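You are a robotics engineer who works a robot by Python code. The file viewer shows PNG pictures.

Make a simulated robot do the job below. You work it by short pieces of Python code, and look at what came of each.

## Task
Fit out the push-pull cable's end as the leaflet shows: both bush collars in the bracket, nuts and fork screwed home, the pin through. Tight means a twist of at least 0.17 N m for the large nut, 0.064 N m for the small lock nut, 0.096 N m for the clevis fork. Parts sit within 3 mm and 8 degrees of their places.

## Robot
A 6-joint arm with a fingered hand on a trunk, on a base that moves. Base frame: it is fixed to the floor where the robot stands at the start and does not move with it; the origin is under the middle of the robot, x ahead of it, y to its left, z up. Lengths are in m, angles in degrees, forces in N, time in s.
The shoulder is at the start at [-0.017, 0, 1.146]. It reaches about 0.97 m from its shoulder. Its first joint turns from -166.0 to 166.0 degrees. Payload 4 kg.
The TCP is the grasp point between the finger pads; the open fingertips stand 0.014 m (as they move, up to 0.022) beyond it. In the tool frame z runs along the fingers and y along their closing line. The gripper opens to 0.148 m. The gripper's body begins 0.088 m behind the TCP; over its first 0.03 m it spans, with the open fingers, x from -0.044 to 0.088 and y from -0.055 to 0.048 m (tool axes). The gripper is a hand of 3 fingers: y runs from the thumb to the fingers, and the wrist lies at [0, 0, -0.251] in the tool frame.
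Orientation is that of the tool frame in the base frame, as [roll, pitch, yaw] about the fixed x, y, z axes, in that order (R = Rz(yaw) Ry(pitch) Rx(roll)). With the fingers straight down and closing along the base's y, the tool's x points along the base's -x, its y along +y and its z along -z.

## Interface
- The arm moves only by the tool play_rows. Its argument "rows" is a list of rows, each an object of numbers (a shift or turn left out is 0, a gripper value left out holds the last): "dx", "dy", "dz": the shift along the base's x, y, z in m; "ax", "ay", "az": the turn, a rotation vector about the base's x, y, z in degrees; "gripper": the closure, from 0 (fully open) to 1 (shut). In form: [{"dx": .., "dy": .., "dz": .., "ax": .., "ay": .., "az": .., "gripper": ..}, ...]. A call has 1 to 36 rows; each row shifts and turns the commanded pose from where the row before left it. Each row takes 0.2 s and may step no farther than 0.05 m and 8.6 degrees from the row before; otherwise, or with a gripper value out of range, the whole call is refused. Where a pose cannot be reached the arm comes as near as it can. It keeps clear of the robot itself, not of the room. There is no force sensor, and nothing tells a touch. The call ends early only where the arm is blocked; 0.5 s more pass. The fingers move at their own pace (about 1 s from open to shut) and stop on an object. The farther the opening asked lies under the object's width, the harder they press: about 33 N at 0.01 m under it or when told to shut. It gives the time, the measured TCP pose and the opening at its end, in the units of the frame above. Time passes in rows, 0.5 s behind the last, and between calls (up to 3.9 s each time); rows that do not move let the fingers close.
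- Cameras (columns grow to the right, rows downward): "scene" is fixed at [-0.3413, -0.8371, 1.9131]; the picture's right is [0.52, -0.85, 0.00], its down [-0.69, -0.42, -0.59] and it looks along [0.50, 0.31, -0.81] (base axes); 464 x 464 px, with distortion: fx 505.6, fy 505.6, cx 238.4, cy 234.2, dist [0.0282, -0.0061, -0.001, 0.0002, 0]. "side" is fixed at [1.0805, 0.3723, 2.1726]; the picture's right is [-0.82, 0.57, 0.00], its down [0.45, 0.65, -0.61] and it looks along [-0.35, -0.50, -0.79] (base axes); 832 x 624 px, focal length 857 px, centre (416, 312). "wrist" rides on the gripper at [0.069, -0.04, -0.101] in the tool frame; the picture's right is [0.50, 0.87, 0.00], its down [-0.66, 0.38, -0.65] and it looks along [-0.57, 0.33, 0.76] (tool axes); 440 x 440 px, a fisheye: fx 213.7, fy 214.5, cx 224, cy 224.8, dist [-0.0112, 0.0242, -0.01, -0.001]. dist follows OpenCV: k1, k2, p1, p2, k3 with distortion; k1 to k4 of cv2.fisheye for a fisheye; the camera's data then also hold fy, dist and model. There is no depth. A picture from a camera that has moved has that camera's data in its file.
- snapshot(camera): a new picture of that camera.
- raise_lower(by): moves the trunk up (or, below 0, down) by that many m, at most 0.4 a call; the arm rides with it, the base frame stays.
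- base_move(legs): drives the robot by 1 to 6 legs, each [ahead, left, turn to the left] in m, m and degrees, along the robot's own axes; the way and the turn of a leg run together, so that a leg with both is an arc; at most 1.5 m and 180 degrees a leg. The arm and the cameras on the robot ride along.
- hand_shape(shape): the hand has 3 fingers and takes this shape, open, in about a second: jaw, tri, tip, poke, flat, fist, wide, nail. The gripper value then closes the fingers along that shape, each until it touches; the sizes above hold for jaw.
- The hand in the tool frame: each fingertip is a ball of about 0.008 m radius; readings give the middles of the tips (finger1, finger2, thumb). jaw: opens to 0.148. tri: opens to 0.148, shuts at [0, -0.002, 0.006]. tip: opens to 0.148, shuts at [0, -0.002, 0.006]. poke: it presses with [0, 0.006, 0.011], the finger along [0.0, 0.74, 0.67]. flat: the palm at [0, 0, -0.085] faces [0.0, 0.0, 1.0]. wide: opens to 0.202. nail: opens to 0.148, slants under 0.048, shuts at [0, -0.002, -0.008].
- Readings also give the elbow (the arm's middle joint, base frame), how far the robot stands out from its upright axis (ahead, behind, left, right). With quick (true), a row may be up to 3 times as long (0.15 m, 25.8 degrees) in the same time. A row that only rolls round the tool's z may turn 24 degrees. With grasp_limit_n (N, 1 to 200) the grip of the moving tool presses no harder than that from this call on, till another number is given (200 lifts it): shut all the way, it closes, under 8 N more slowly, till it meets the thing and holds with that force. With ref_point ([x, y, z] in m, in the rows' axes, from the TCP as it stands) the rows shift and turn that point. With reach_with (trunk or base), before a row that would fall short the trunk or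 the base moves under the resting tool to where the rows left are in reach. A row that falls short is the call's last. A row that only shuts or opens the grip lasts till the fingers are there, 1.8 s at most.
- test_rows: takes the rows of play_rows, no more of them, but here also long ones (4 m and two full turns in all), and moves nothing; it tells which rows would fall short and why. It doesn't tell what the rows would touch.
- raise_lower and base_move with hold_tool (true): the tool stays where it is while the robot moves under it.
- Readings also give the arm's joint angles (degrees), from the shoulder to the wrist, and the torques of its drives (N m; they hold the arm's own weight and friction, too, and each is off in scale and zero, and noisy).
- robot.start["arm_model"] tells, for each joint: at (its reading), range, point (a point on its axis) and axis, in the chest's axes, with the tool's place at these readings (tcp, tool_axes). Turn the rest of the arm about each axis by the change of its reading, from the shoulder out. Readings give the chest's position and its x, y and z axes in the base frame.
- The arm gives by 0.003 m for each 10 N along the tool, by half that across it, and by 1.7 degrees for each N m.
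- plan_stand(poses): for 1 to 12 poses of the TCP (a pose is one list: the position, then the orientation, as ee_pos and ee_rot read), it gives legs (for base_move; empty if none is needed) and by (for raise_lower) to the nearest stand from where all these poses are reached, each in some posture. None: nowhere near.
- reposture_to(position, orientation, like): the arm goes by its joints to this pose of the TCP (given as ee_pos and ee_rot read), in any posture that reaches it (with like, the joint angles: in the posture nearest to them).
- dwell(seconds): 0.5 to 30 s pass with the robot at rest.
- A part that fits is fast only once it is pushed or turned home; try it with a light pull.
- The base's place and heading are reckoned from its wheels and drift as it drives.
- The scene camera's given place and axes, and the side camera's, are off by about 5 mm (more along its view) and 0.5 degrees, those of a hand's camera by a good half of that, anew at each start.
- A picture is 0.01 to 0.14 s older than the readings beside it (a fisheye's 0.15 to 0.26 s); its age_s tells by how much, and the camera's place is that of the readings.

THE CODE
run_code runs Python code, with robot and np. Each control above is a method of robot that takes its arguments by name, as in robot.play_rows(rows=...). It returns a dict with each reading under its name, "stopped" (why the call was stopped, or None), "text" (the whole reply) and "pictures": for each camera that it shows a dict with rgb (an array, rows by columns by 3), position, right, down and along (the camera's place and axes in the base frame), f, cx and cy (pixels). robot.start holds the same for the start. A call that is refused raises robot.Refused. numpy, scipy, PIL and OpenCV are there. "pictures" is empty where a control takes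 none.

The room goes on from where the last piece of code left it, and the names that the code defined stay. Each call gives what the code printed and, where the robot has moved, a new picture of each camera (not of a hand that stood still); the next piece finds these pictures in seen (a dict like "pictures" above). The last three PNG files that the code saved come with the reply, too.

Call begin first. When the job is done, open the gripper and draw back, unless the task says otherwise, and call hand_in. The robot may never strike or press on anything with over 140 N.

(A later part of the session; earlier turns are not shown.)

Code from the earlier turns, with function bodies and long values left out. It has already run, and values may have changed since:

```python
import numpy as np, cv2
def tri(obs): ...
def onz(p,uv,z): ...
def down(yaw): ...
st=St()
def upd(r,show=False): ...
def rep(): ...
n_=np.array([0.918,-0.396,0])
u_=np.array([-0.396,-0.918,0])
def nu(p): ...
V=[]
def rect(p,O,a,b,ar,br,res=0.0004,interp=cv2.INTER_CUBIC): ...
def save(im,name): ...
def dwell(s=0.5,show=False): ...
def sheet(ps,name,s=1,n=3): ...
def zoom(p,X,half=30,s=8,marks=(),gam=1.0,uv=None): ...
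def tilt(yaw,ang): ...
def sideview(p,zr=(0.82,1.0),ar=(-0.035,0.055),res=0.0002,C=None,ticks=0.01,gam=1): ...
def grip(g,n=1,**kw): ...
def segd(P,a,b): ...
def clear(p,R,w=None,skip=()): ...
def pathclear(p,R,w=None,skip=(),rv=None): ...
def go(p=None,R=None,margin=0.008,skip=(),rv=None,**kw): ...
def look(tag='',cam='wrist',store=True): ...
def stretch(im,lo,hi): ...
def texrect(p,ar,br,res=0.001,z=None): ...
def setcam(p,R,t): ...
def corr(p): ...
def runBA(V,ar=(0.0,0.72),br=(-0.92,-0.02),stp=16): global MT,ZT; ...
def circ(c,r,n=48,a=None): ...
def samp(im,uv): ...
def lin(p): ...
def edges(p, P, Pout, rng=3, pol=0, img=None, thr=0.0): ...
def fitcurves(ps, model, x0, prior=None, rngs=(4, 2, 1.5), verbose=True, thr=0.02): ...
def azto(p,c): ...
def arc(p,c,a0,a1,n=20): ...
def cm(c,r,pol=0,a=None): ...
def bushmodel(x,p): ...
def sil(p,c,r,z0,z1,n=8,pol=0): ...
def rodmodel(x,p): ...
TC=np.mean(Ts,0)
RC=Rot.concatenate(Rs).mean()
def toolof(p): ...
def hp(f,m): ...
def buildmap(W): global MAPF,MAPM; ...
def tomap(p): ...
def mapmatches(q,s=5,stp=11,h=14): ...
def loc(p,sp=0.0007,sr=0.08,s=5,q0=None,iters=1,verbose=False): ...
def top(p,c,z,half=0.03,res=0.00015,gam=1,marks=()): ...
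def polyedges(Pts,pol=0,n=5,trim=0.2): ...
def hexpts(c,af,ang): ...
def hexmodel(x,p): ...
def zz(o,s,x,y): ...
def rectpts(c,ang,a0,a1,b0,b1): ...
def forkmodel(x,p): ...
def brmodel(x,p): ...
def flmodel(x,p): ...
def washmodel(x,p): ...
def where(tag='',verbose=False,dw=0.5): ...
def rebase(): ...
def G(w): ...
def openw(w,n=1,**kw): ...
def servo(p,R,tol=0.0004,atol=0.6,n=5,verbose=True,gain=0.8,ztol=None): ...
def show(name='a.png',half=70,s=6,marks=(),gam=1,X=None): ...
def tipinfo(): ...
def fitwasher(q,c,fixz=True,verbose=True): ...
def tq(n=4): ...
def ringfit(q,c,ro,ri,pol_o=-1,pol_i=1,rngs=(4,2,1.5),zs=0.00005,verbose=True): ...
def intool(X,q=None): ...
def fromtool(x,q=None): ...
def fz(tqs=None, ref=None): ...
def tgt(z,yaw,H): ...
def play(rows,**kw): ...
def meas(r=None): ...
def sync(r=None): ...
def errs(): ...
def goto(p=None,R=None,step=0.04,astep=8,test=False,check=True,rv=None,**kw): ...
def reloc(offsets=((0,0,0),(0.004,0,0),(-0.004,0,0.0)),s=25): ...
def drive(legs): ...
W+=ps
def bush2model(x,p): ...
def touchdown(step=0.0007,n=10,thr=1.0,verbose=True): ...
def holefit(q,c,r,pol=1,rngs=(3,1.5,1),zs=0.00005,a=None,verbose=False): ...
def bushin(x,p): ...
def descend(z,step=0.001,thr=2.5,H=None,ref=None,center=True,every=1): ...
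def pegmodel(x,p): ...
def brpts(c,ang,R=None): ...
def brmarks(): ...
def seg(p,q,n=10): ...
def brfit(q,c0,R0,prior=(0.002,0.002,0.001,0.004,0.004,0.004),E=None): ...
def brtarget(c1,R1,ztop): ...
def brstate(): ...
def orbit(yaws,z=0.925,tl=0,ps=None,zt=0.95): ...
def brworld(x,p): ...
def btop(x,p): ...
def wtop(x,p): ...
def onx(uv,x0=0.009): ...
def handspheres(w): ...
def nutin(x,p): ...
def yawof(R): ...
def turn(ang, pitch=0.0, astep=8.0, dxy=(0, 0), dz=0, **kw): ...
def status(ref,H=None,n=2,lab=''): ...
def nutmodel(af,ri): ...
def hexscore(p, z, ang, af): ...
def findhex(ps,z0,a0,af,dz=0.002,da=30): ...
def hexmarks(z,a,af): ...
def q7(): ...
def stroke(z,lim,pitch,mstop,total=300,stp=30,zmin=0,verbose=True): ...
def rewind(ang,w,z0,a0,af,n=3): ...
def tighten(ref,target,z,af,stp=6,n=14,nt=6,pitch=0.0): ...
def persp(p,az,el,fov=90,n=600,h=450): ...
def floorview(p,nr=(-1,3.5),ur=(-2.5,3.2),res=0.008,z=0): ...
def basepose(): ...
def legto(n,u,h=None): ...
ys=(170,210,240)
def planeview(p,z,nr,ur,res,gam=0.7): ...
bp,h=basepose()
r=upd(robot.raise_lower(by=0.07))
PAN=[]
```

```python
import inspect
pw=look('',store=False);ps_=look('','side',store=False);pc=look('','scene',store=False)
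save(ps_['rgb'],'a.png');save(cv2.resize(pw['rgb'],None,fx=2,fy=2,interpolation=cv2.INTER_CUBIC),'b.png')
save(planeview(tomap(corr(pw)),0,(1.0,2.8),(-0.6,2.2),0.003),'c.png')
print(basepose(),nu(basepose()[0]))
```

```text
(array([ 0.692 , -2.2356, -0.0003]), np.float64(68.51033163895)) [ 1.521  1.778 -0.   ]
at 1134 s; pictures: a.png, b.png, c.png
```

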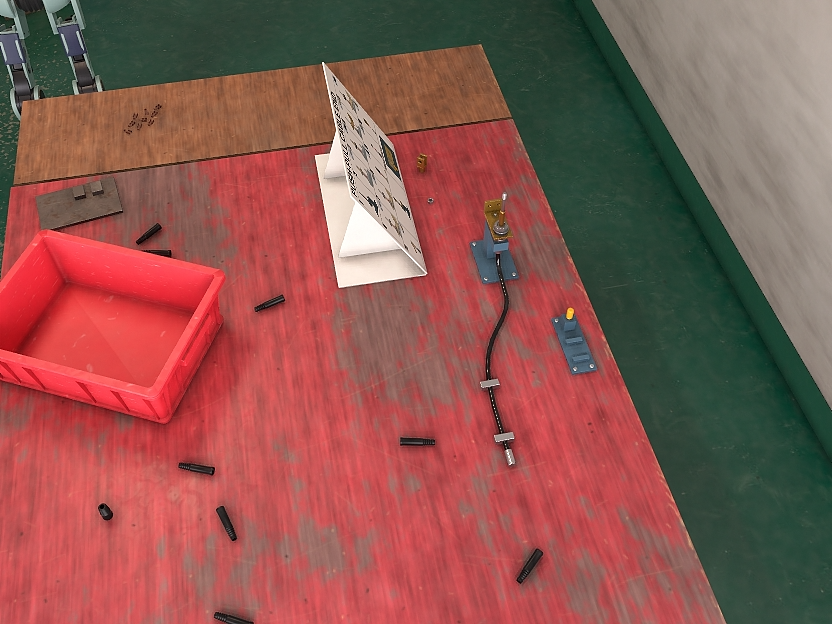

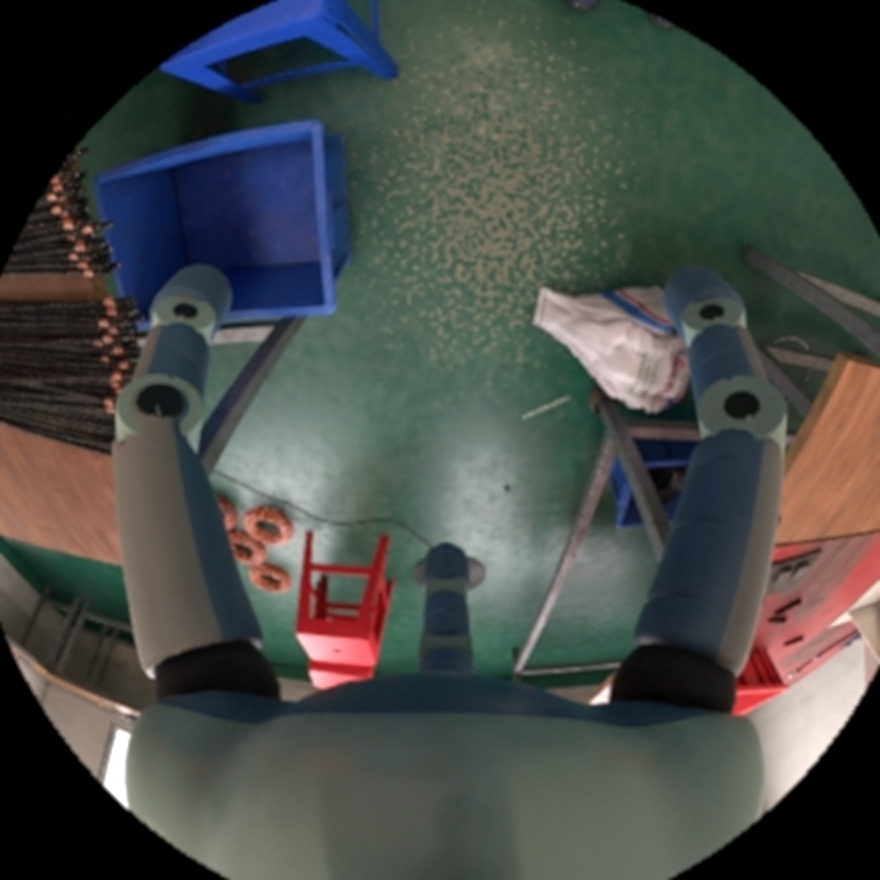

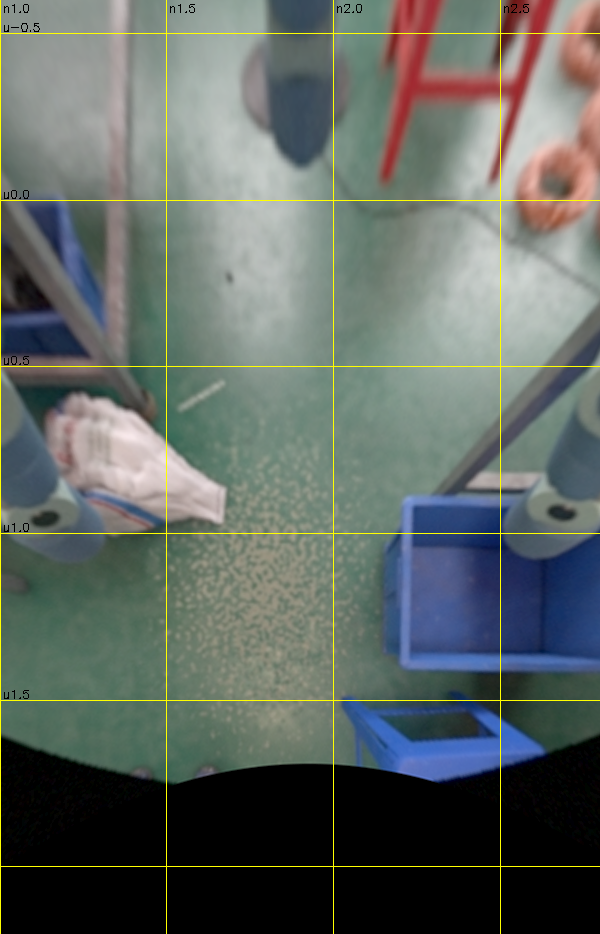

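```python
im=ps_['rgb']
def crop(im,u,v,h=28,s=8,g=0.6):
    c=im[v-h:v+h,u-h:u+h];c=cv2.resize(c,None,fx=s,fy=s,interpolation=cv2.INTER_CUBIC);return (255*(c/255.)**g).astype(np.uint8)
save(np.vstack([np.hstack([crop(im,105,512),crop(im,196,468)]),np.hstack([crop(im,418,441),crop(im,529,565)])]),'a.png')
save(cv2.resize(pc['rgb'],None,fx=2,fy=2,interpolation=cv2.INTER_CUBIC),'b.png')
print([ (i,v['tag']) for i,v in enumerate(V) if v['tag']][:60])
```

```text
[(0, 'cal'), (1, 'cal'), (2, 'cal'), (3, 'cal'), (4, 'cal'), (5, 'cal'), (6, 'cal'), (7, 'rodside'), (8, 'cal'), (9, 'rodside'), (10, 'cal'), (11, 'cal'), (12, 'w'), (13, 'w'), (14, 'w'), (15, 'b1'), (16, 'b1'), (17, 'b1'), (18, 'b1s'), (19, 'br'), (20, 'br'), (21, 'br'), (22, 'nuts'), (23, 'nuts'), (24, 'nuts'), (25, 'nuts'), (26, 'nuts'), (27, 'mid'), (28, 'b2'), (29, 'b2')]
at 1134 s; pictures: a.png, b.png
```

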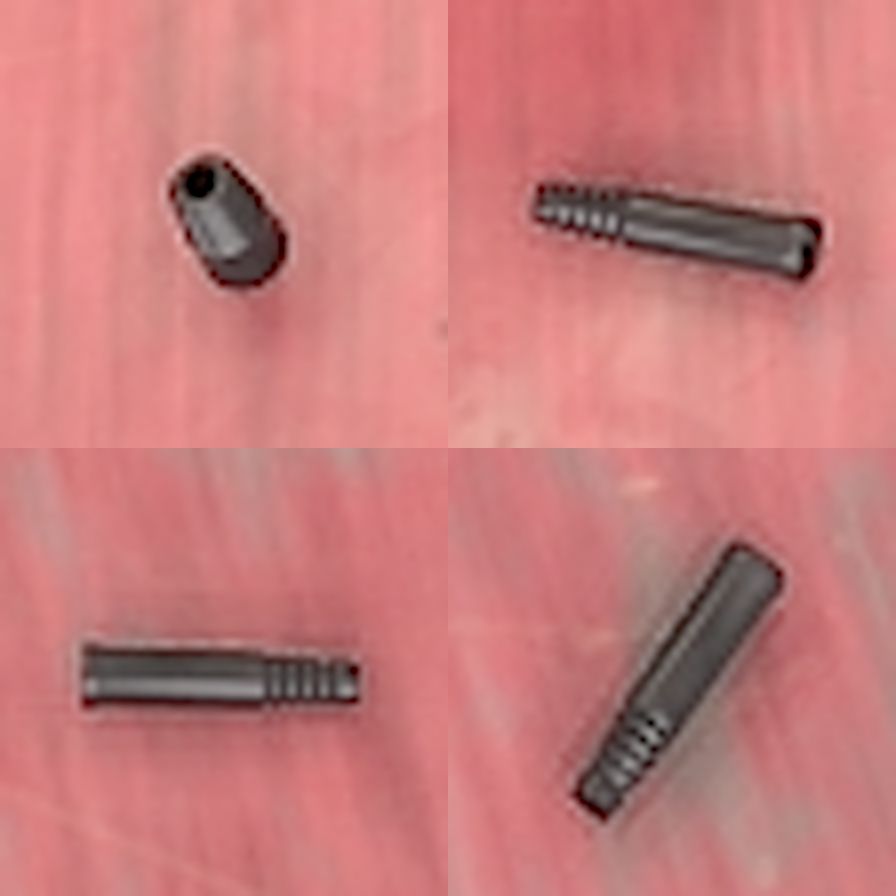

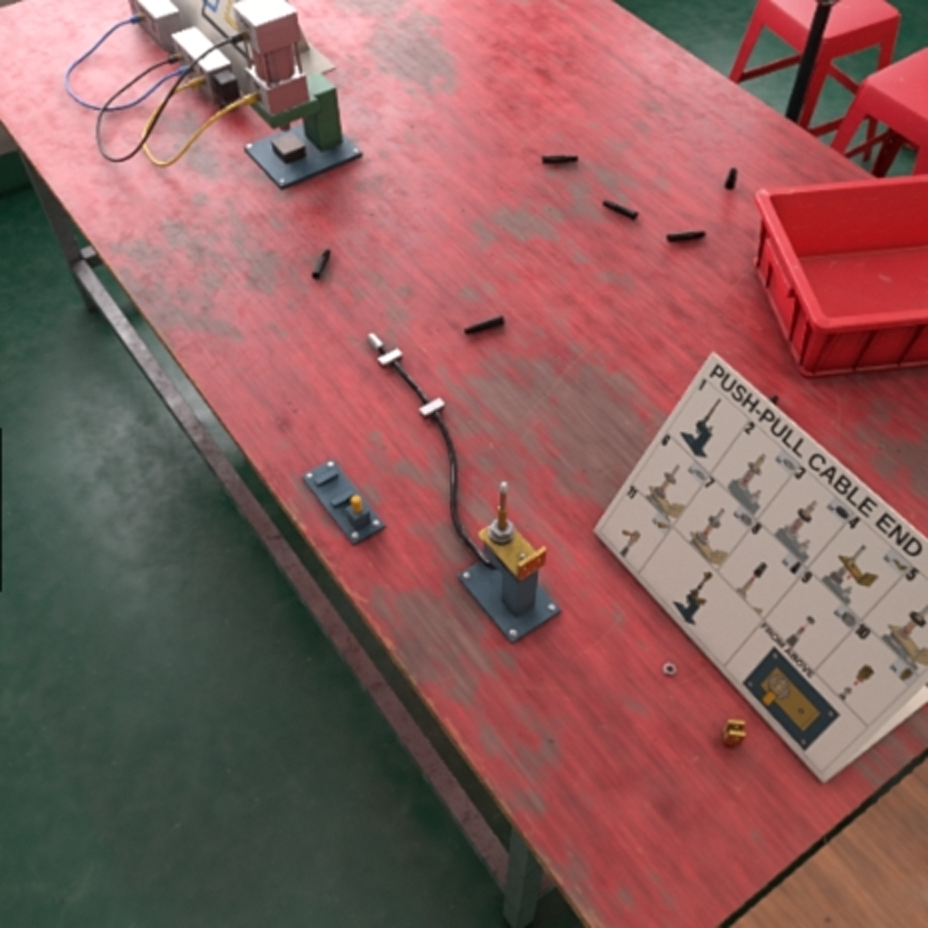

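```python
def NU(n,u,z=0): return n*n_+u*u_+np.array([0,0,z])
bp,h=basepose()
hd=np.array([np.cos(np.radians(h)),np.sin(np.radians(h)),0])
T=bp+0.47*hd+np.array([0,0,1.05])
goto([st.p[0],st.p[1],1.05])
goto(T,down(h-30),rv=np.array([0,0,-(217-(h-30))]));rep()
dwell(0.5)
pw=look('',store=False)
save(cv2.resize(pw['rgb'],None,fx=2,fy=2,interpolation=cv2.INTER_CUBIC),'b.png')
save(planeview(tomap(corr(pw)),0,(1.0,2.8),(0.4,2.6),0.003),'c.png')
print(st.r['stands out'])
```

```text
t 1140.1 pos [0.8615, -1.8008, 1.0482] rot [-180.0, -0.3, 38.5] w 0.1474 | cmd [ 0.8642 -1.7983  1.0497] [-180.     0.    38.5] 
  q [-0.4, 19.2, 0.0, 104.4, -0.3, 51.2, 120.4] tq [0.52, -16.91, 0.23, -5.62, 0.07, -0.06, 0.0] tips [[0.0708, 0.0408, 0.0061], [-0.0709, 0.0408, 0.0058], [0.0008, -0.0822, 0.0062]]
[0.579, 0.26, 0.348, 0.26]
at 1141 s; pictures: scene, wrist, side, b.png, c.png
```

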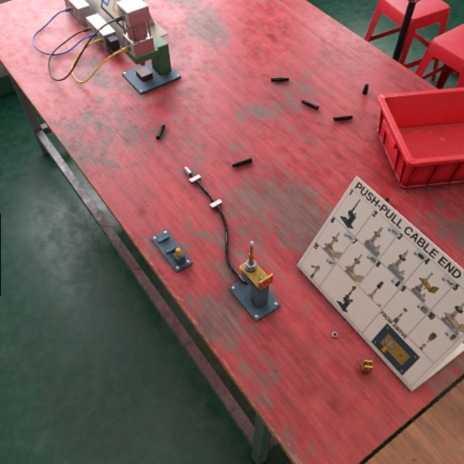

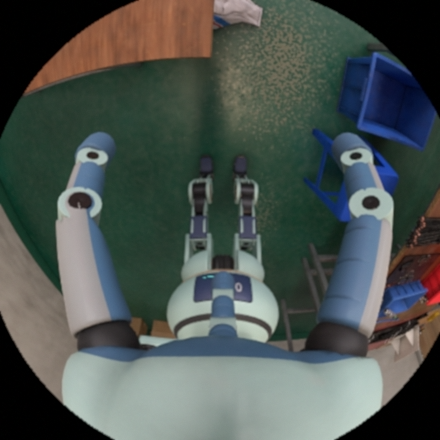

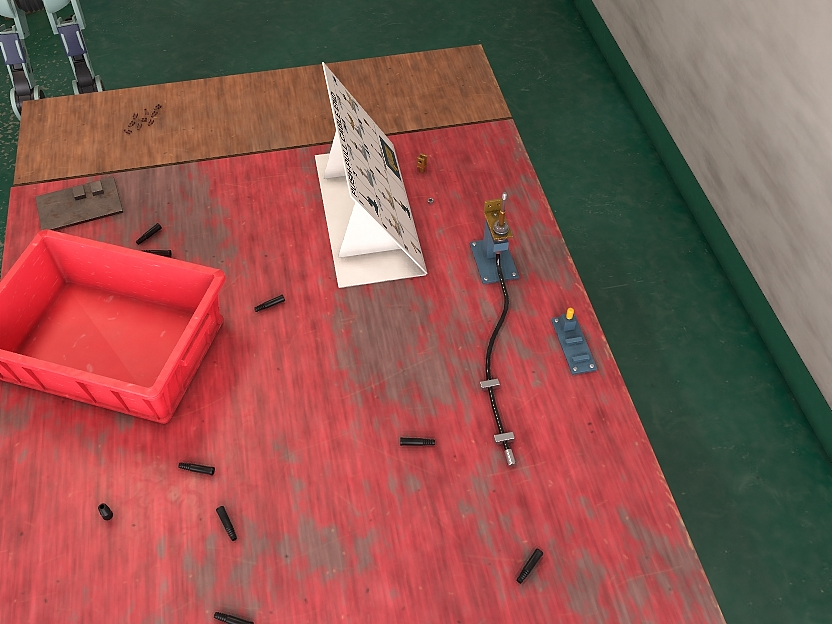

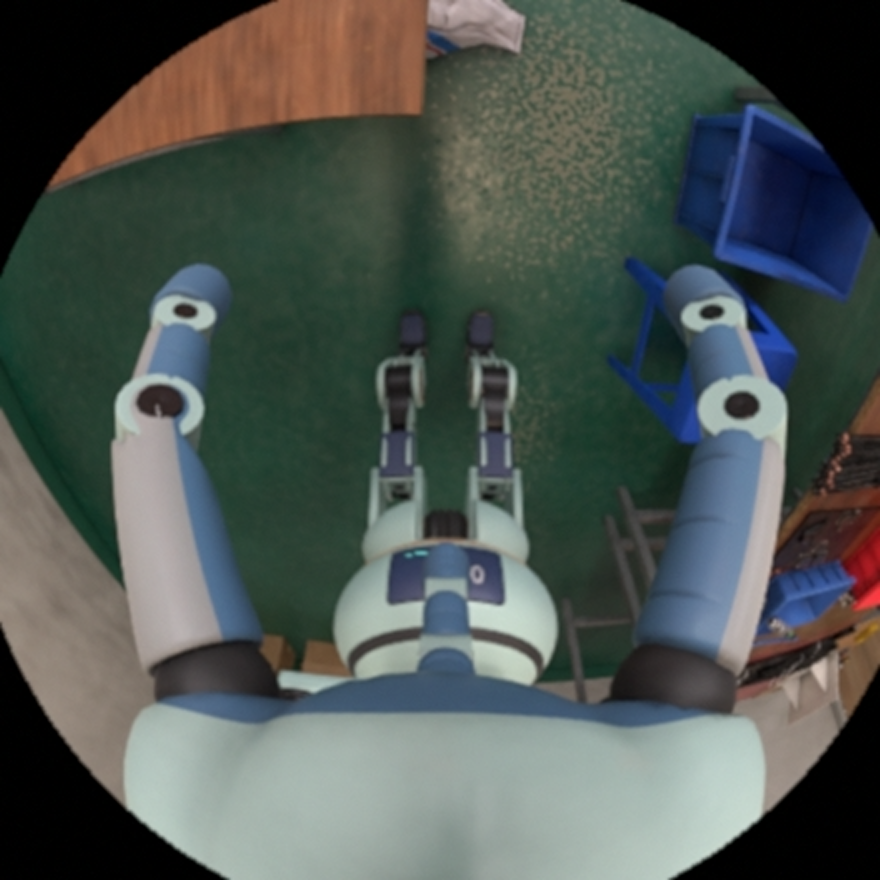

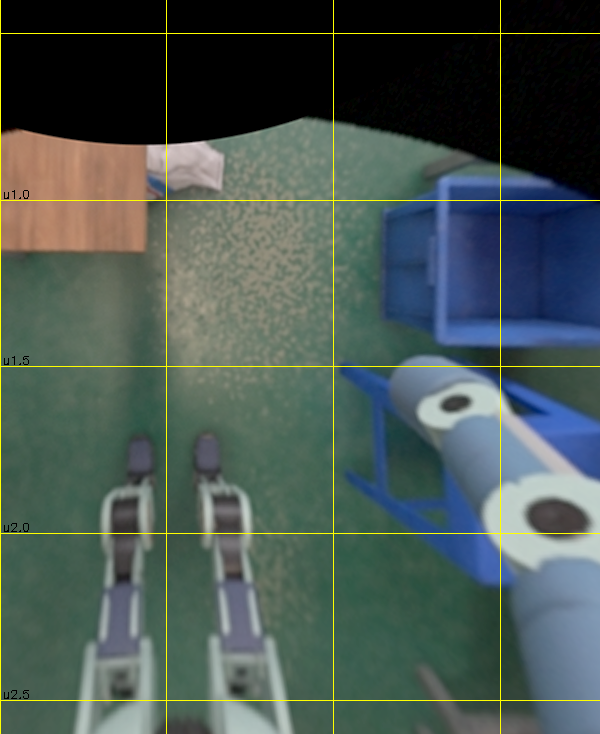

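```python
def dto(n,u):
    t0=st.r['time'];l=legto(n,u);r=drive([l]);print('leg',np.round(l,3),'dt',round(r['time']-t0,1),'now',nu(basepose()[0]),round(basepose()[1],1));return r
def fl(name='c.png',nr=(1.0,2.8),ur=None):
    dwell(0.5);pw=look('',store=False);b=nu(basepose()[0])
    ur=ur or (b[1]-1.3,b[1]+0.6)
    im=planeview(tomap(corr(pw)),0,nr,ur,0.003).copy()
    cv2.circle(im,(int((b[0]-nr[0])/0.003),int((b[1]-ur[0])/0.003)),int(0.26/0.003),(255,0,255),1)
    save(im,name);return pw
r=dto(1.66,1.53)
if not r['stopped']: r=dto(1.76,1.30)
print(r['text'])
pw=fl()
```

```text
None [0.9122, -2.0662, 68.2] [0.58, 0.26, 0.347, 0.26]
leg [ 0.244 -0.147  0.   ] dt 2.3 now [ 1.658  1.531 -0.   ] 68.3
None [1.1001, -1.8943, 68.5] [0.58, 0.26, 0.347, 0.26]
leg [ 0.229 -0.108  0.   ] dt 2.2 now [ 1.762  1.299 -0.   ] 68.6
time: 1145.1
ee_pos: [1.2726, -1.456, 1.0482]
ee_rot: [179.9, -0.2, 38.3]
grip_width: 0.1474
shape: tri
fingertips: [[0.0708, 0.0408, 0.0061], [-0.0709, 0.0408, 0.0058], [0.0008, -0.0822, 0.0062]]
joint angles: [-0.3, 19.2, 0.0, 104.4, -0.2, 51.3, 120.6]
joint torques: [-0.01, -16.59, 0.05, -5.5, 0.08, -0.05, -0.02]
elbow: [1.163, -1.7336, 1.4845]
trunk travel left (down, up): [-0.306, 0.01]
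robot x, y, heading: [1.1001, -1.8943, 68.5]
stands out: [0.58, 0.26, 0.347, 0.26]
chest position: [1.0832, -1.934, 1.1614]
chest axes: [[0.3666, 0.9262, -0.0883], [-0.9298, 0.3681, 0.0003], [0.0328, 0.082, 0.9961]]
at 1146 s; pictures: scene, wrist, side, c.png
```

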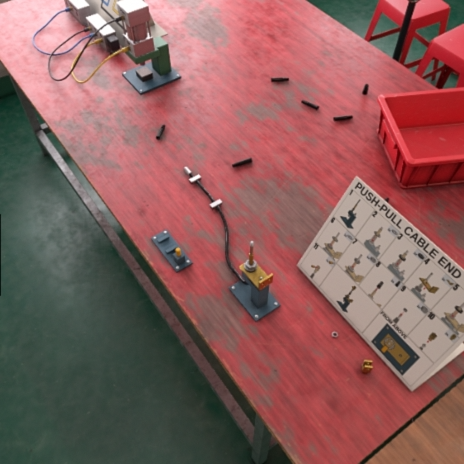

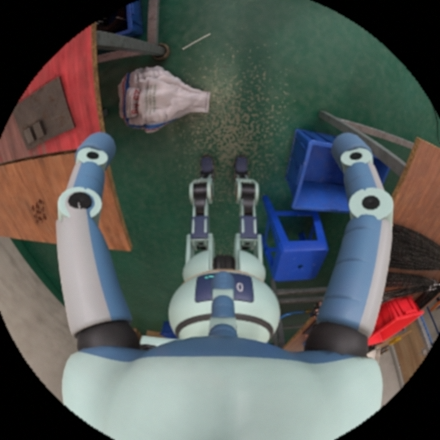

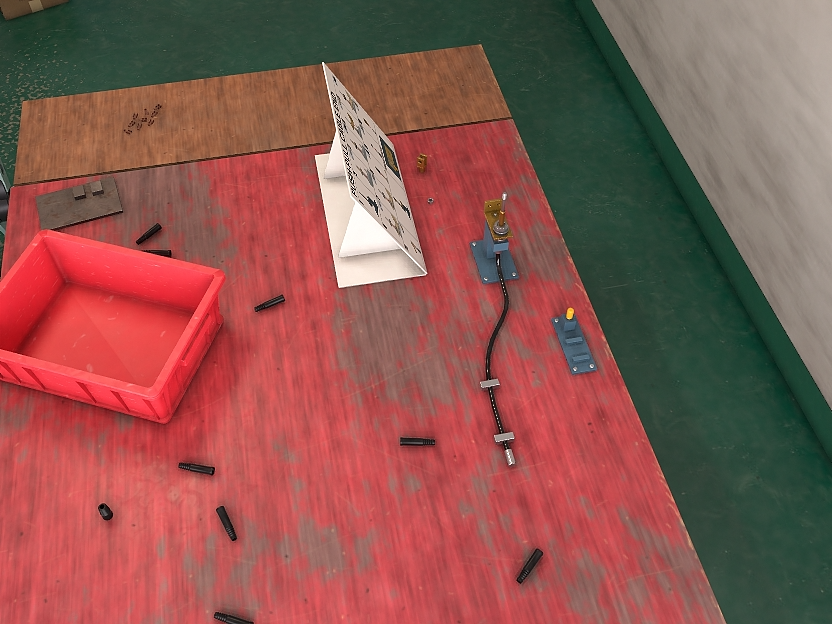

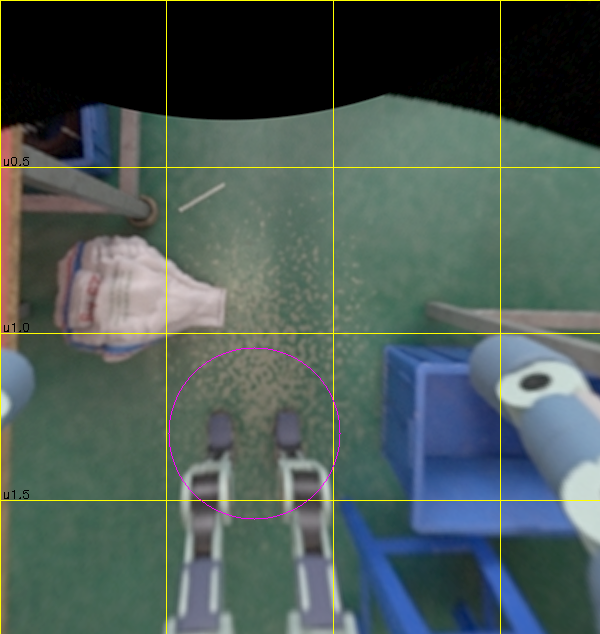

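```python
r=dto(1.85,1.27)
r=dto(1.855,1.235)
r=dto(1.855,1.20)
pw=fl()
```

```text
None [1.19, -1.9062, 68.1] [0.58, 0.26, 0.347, 0.26]
leg [ 0.026 -0.088  0.   ] dt 1.8 now [ 1.849  1.274 -0.   ] 68.2
None [1.2094, -1.8697, 67.9] [0.579, 0.26, 0.348, 0.26]
leg [ 0.04  -0.006  0.   ] dt 1.5 now [ 1.853  1.233 -0.   ] 68.0
None [1.2258, -1.8394, 68.4] [0.579, 0.26, 0.348, 0.26]
leg [ 0.033 -0.002  0.   ] dt 1.4 now [ 1.856  1.199 -0.   ] 68.5
at 1151 s; pictures: scene, wrist, side, c.png
```

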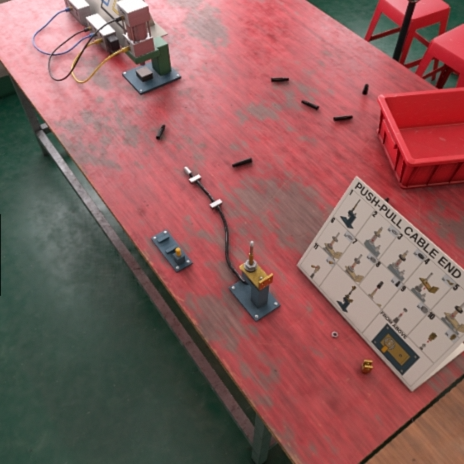

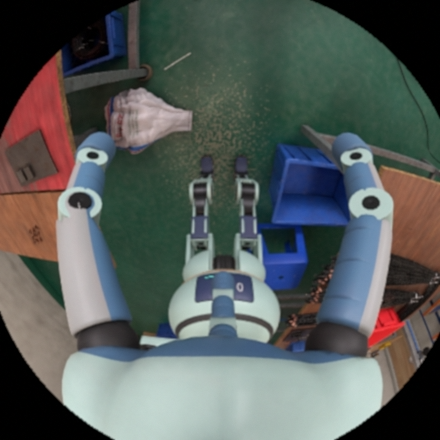

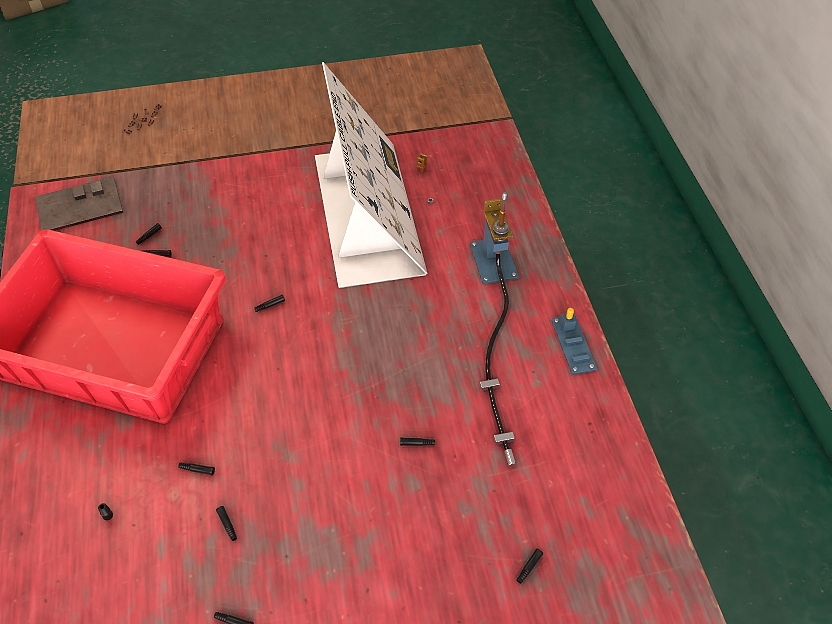

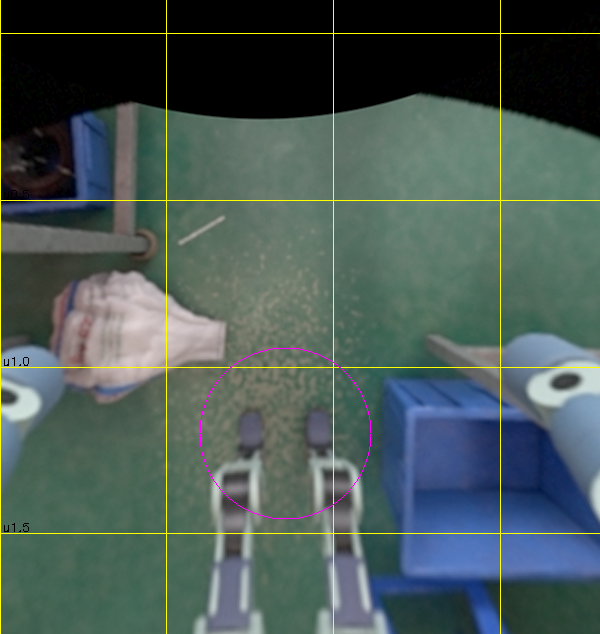

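```python
r=dto(1.865,1.14)
pw=fl(ur=(0.2,1.8))
```

```text
None [1.2573, -1.792, 68.3] [0.581, 0.26, 0.347, 0.26]
leg [ 0.059 -0.01   0.   ] dt 1.3 now [ 1.866  1.143 -0.   ] 68.4
at 1153 s; pictures: scene, wrist, side, c.png
```

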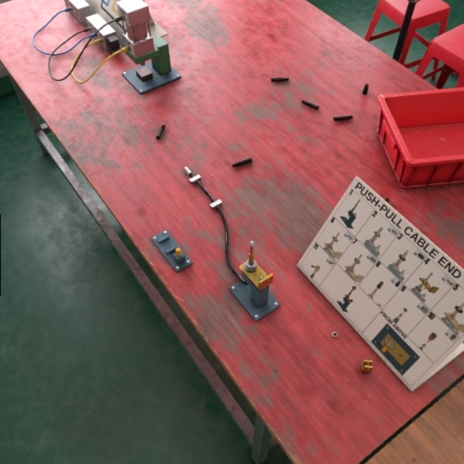

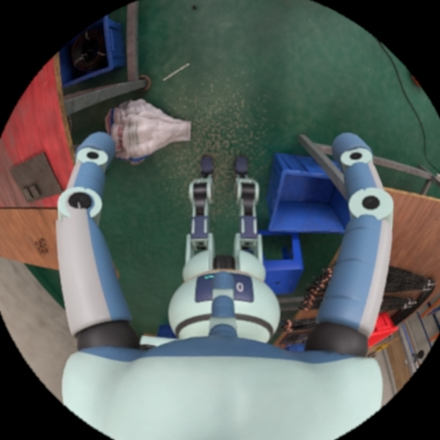

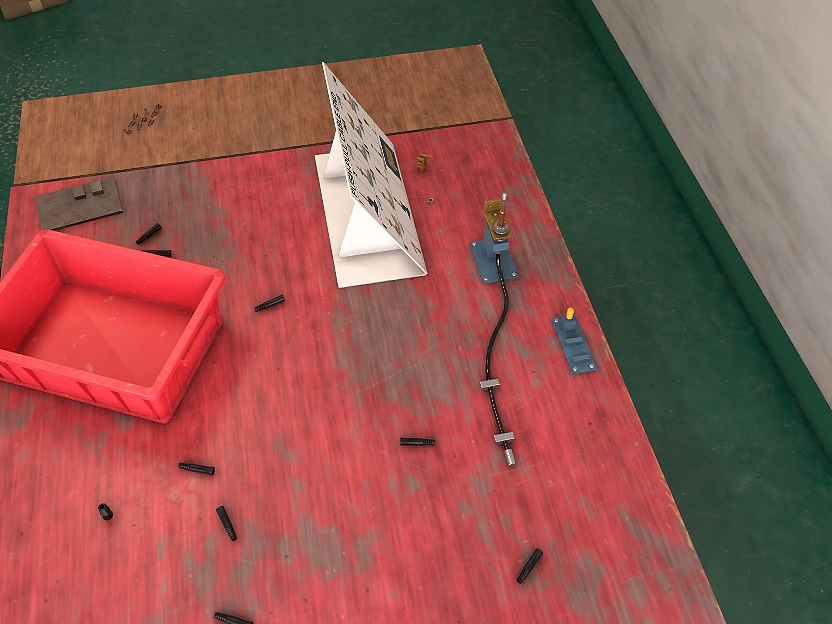

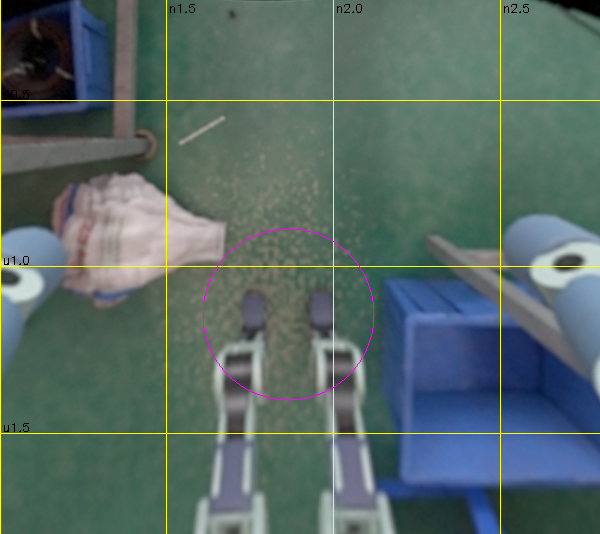

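```python
for (n,u) in [(1.868,1.09),(1.87,1.03),(1.885,0.96),(1.92,0.88)]:
    t0=st.r['time'];r=dto(n,u)
    if r['stopped'] or r['time']-t0>2.2: print(r['text']);break
pw=fl(ur=(0.0,1.6))
```

```text
None [1.273, -1.7446, 67.9] [0.581, 0.26, 0.348, 0.26]
leg [ 0.053 -0.003  0.   ] dt 1.3 now [ 1.861  1.093 -0.   ] 68.0
None [1.3097, -1.6915, 68.4] [0.581, 0.26, 0.347, 0.26]
leg [ 0.063 -0.009  0.   ] dt 1.3 now [ 1.874  1.03  -0.   ] 68.5
None [1.3446, -1.6305, 68.2] [0.581, 0.26, 0.347, 0.26]
leg [ 0.07  -0.013  0.   ] dt 1.4 now [ 1.882  0.96  -0.   ] 68.3
None [1.4085, -1.5761, 67.9] [0.581, 0.26, 0.347, 0.26]
leg [ 0.079 -0.04   0.   ] dt 1.4 now [ 1.919  0.884 -0.   ] 68.0
at 1159 s; pictures: scene, wrist, side, c.png
```

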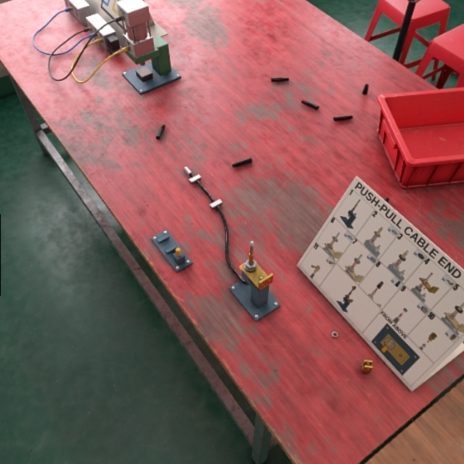

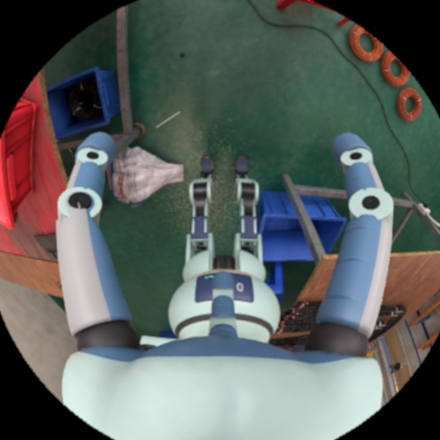

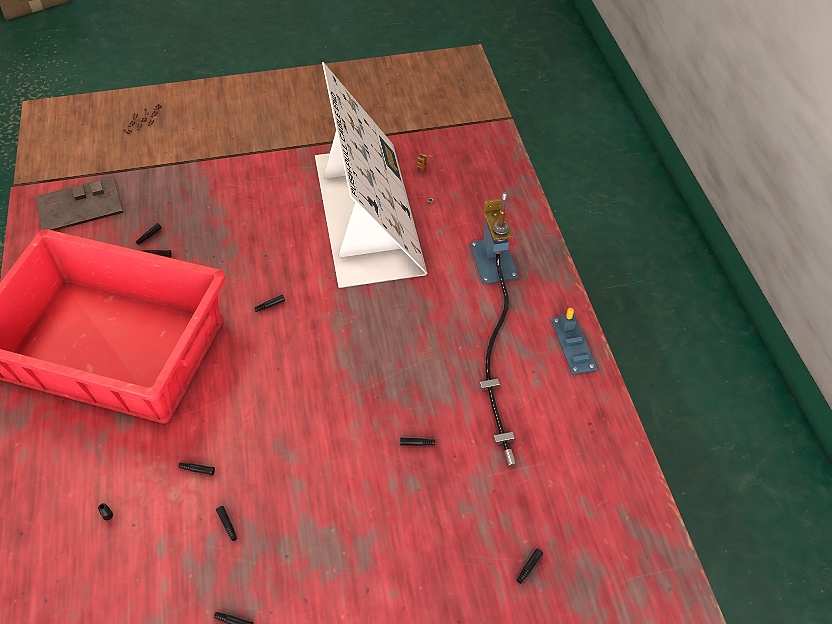

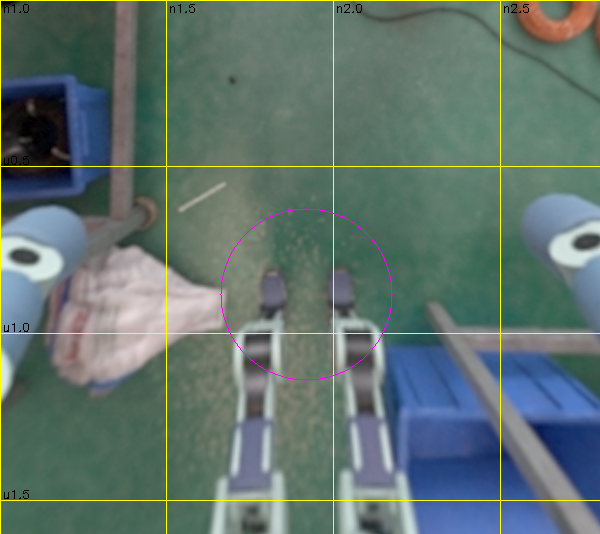

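```python
r=dto(1.89,0.68)
r=drive([[0,0,56]])
r=dto(1.81,0.32)
rep();print(nu(st.p))
pw=fl(ur=(-0.8,1.0))
```

```text
None [1.4651, -1.3745, 68.6] [0.58, 0.26, 0.348, 0.26]
leg [0.205 0.025 0.   ] dt 2.0 now [ 1.89   0.677 -0.   ] 68.7
None [1.4652, -1.3722, 124.8] [0.58, 0.26, 0.348, 0.26]
None [1.5304, -1.0075, 125.2] [0.579, 0.26, 0.349, 0.26]
leg [ 0.255 -0.26   0.   ] dt 3.0 now [ 1.804  0.314 -0.   ] 125.3
t 1166.4 pos [1.2578, -0.6267, 1.0486] rot [179.9, -0.2, 94.9] w 0.1474 | cmd [ 1.2591 -0.6233  1.0483] [179.9  -0.2  95. ] 
  q [-0.3, 19.1, 0.0, 104.4, -0.2, 51.3, 120.6] tq [-0.24, -16.85, 0.09, -5.88, -0.08, -0.07, 0.06] tips [[0.0708, 0.0408, 0.0061], [-0.0709, 0.0408, 0.0058], [0.0008, -0.0822, 0.0062]]
[1.403 0.074 1.048]
at 1167 s; pictures: scene, wrist, side, c.png
```

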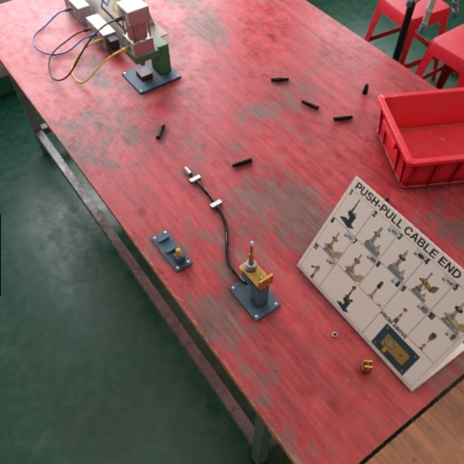

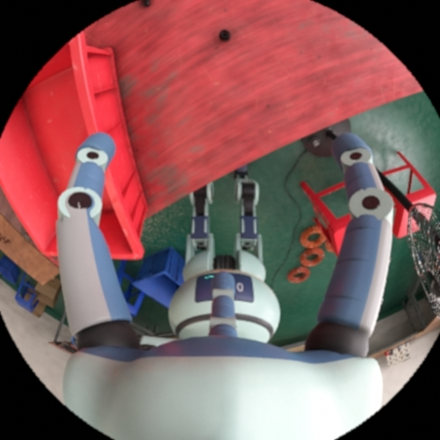

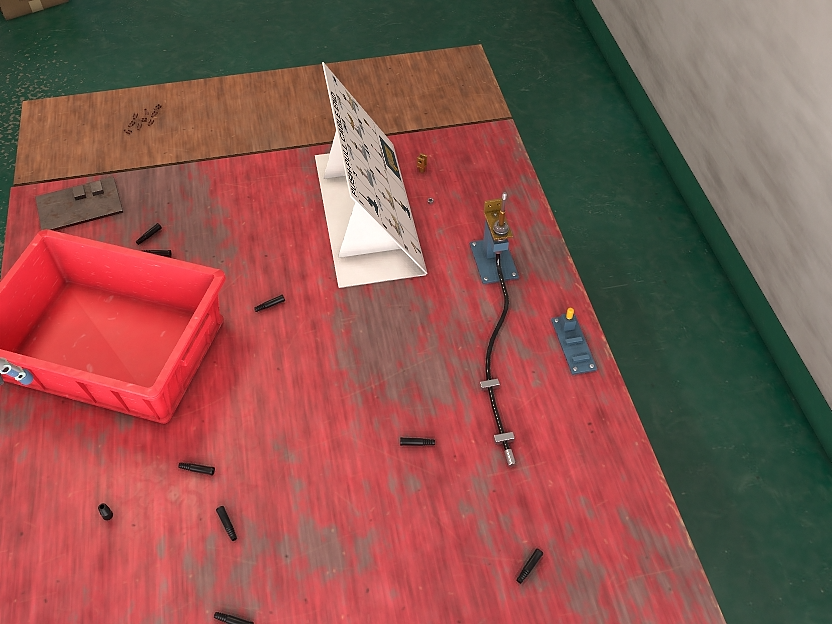

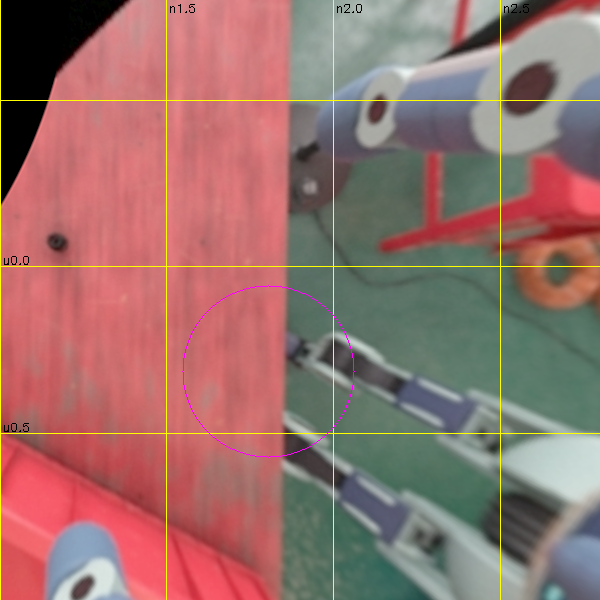

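```python
p=tomap(corr(pw))
B0=onz(p,(224.5,35.5),0.78);print(B0,nu(B0))
for uv in [(82,32),(88,130),(100,200),(140,250)]:
    print(uv,nu(onz(p,uv,0.89)))
print(TC,RC)
```

```text
[ 1.1809 -0.5041  0.78  ] [ 1.284 -0.005  0.78 ]
(82, 32) [1.175 0.133 0.89 ]
(88, 130) [1.285 0.217 0.89 ]
(100, 200) [1.377 0.294 0.89 ]
(140, 250) [1.501 0.319 0.89 ]
[ 0.0678 -0.0379 -0.1035] Rotation.from_matrix(array([[ 0.5019, -0.6501, -0.5704],
                            [ 0.8649,  0.3788,  0.3294],
                            [ 0.0019, -0.6587,  0.7524]]))
at 1167 s; pictures: none, as the robot has not moved
```

```python
def lk():
    dwell(0.6);return tomap(corr(look('',store=False)))
goto([B0[0],B0[1],1.0],down(95))
goto([B0[0],B0[1],0.86],down(95))
PB=[]
for y in (95,185,275,365):
    if y!=95: goto([B0[0],B0[1],0.86],down(y),rv=np.array([0,0,90.]))
    PB.append(lk())
rep()
sheet([zoom(p,B0,45,5,gam=0.55) for p in PB],'a.png',n=2)
```

```text
pose err [ 0.0025  0.0044 -0.0014] [ 0.3076 -0.0734  0.0101]
t 1180.3 pos [1.1793, -0.5051, 0.8604] rot [179.9, -0.2, 4.9] w 0.1474 | cmd [ 1.1809 -0.5041  0.86  ] [-180.    0.    5.] 
  q [0.2, 55.0, 0.0, 71.9, 0.0, 48.2, -150.2] tq [-0.05, -24.69, 0.16, -5.6, -0.02, 0.02, 0.04] tips [[0.0708, 0.0408, 0.0061], [-0.0709, 0.0408, 0.0058], [0.0008, -0.0822, 0.0062]]
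at 1180 s; pictures: scene, wrist, side, a.png
```

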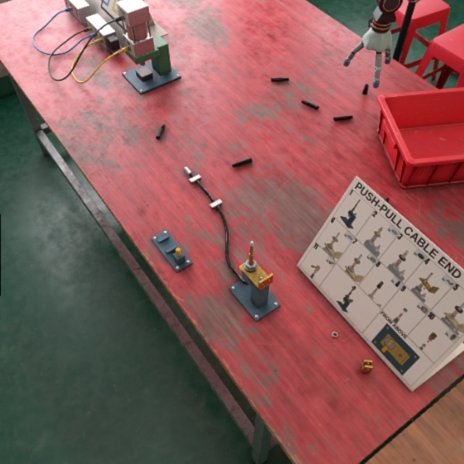

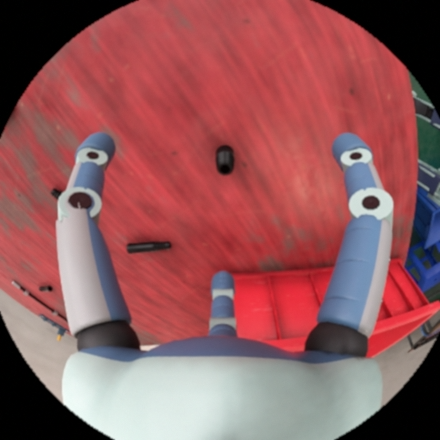

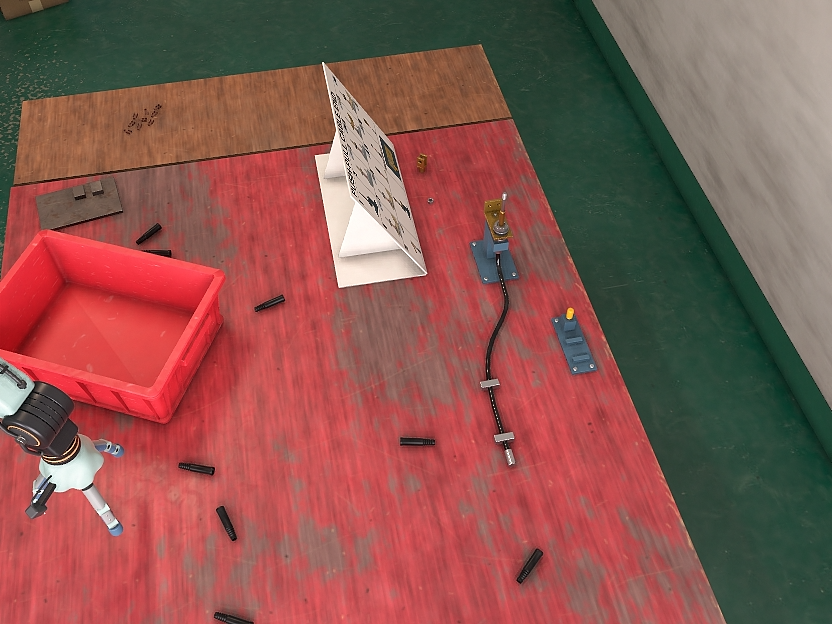

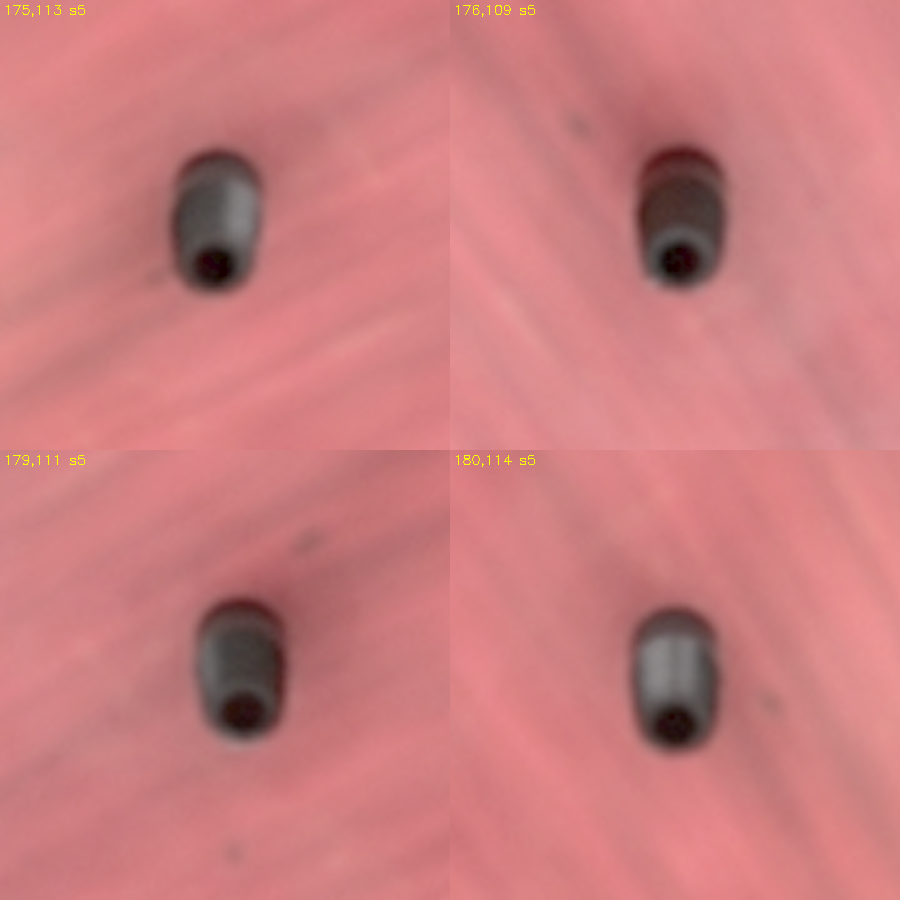

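```python
obs=[(PB[0],(175+214/5-.5,113+266/5-.5)),(PB[1],(176+(679-450)/5-.5,109+261/5-.5)),(PB[2],(179+243/5-.5,111+(713-450)/5-.5)),(PB[3],(180+(676-450)/5-.5,114+(724-450)/5-.5))]
X,e=tri(obs);print(X,e)
PB2=[]
goto([X[0],X[1],0.795],down(365))
for y in (365,275,185,95):
    if y!=365: goto([X[0],X[1],0.795],down(y),rv=np.array([0,0,-90.]))
    PB2.append(lk())
rep()
sheet([zoom(p,X-[0,0,0.015],45,5,gam=0.55) for p in PB2],'a.png',n=2)
sheet([sideview(p,zr=(0.745,0.815),ar=(-0.022,0.022),C=X,res=0.0002,gam=0.55) for p in PB2],'b.png',n=4)
```

```text
[ 1.1793 -0.505   0.7967] [[0.1, -0.2], [-0.8, -1.0], [-1.3, 0.7], [0.1, 0.5]]
t 1191.7 pos [1.1782, -0.5061, 0.7953] rot [-180.0, 0.0, 94.9] w 0.1474 | cmd [ 1.1793 -0.505   0.795 ] [180.   0.  95.] 
  q [0.1, 62.0, 0.0, 69.5, 0.0, 43.5, 119.9] tq [0.02, -25.15, 0.2, -5.22, 0.0, -0.04, 0.01] tips [[0.0708, 0.0408, 0.0061], [-0.0709, 0.0408, 0.0058], [0.0008, -0.0822, 0.0062]]
at 1192 s; pictures: scene, wrist, side, a.png, b.png
```

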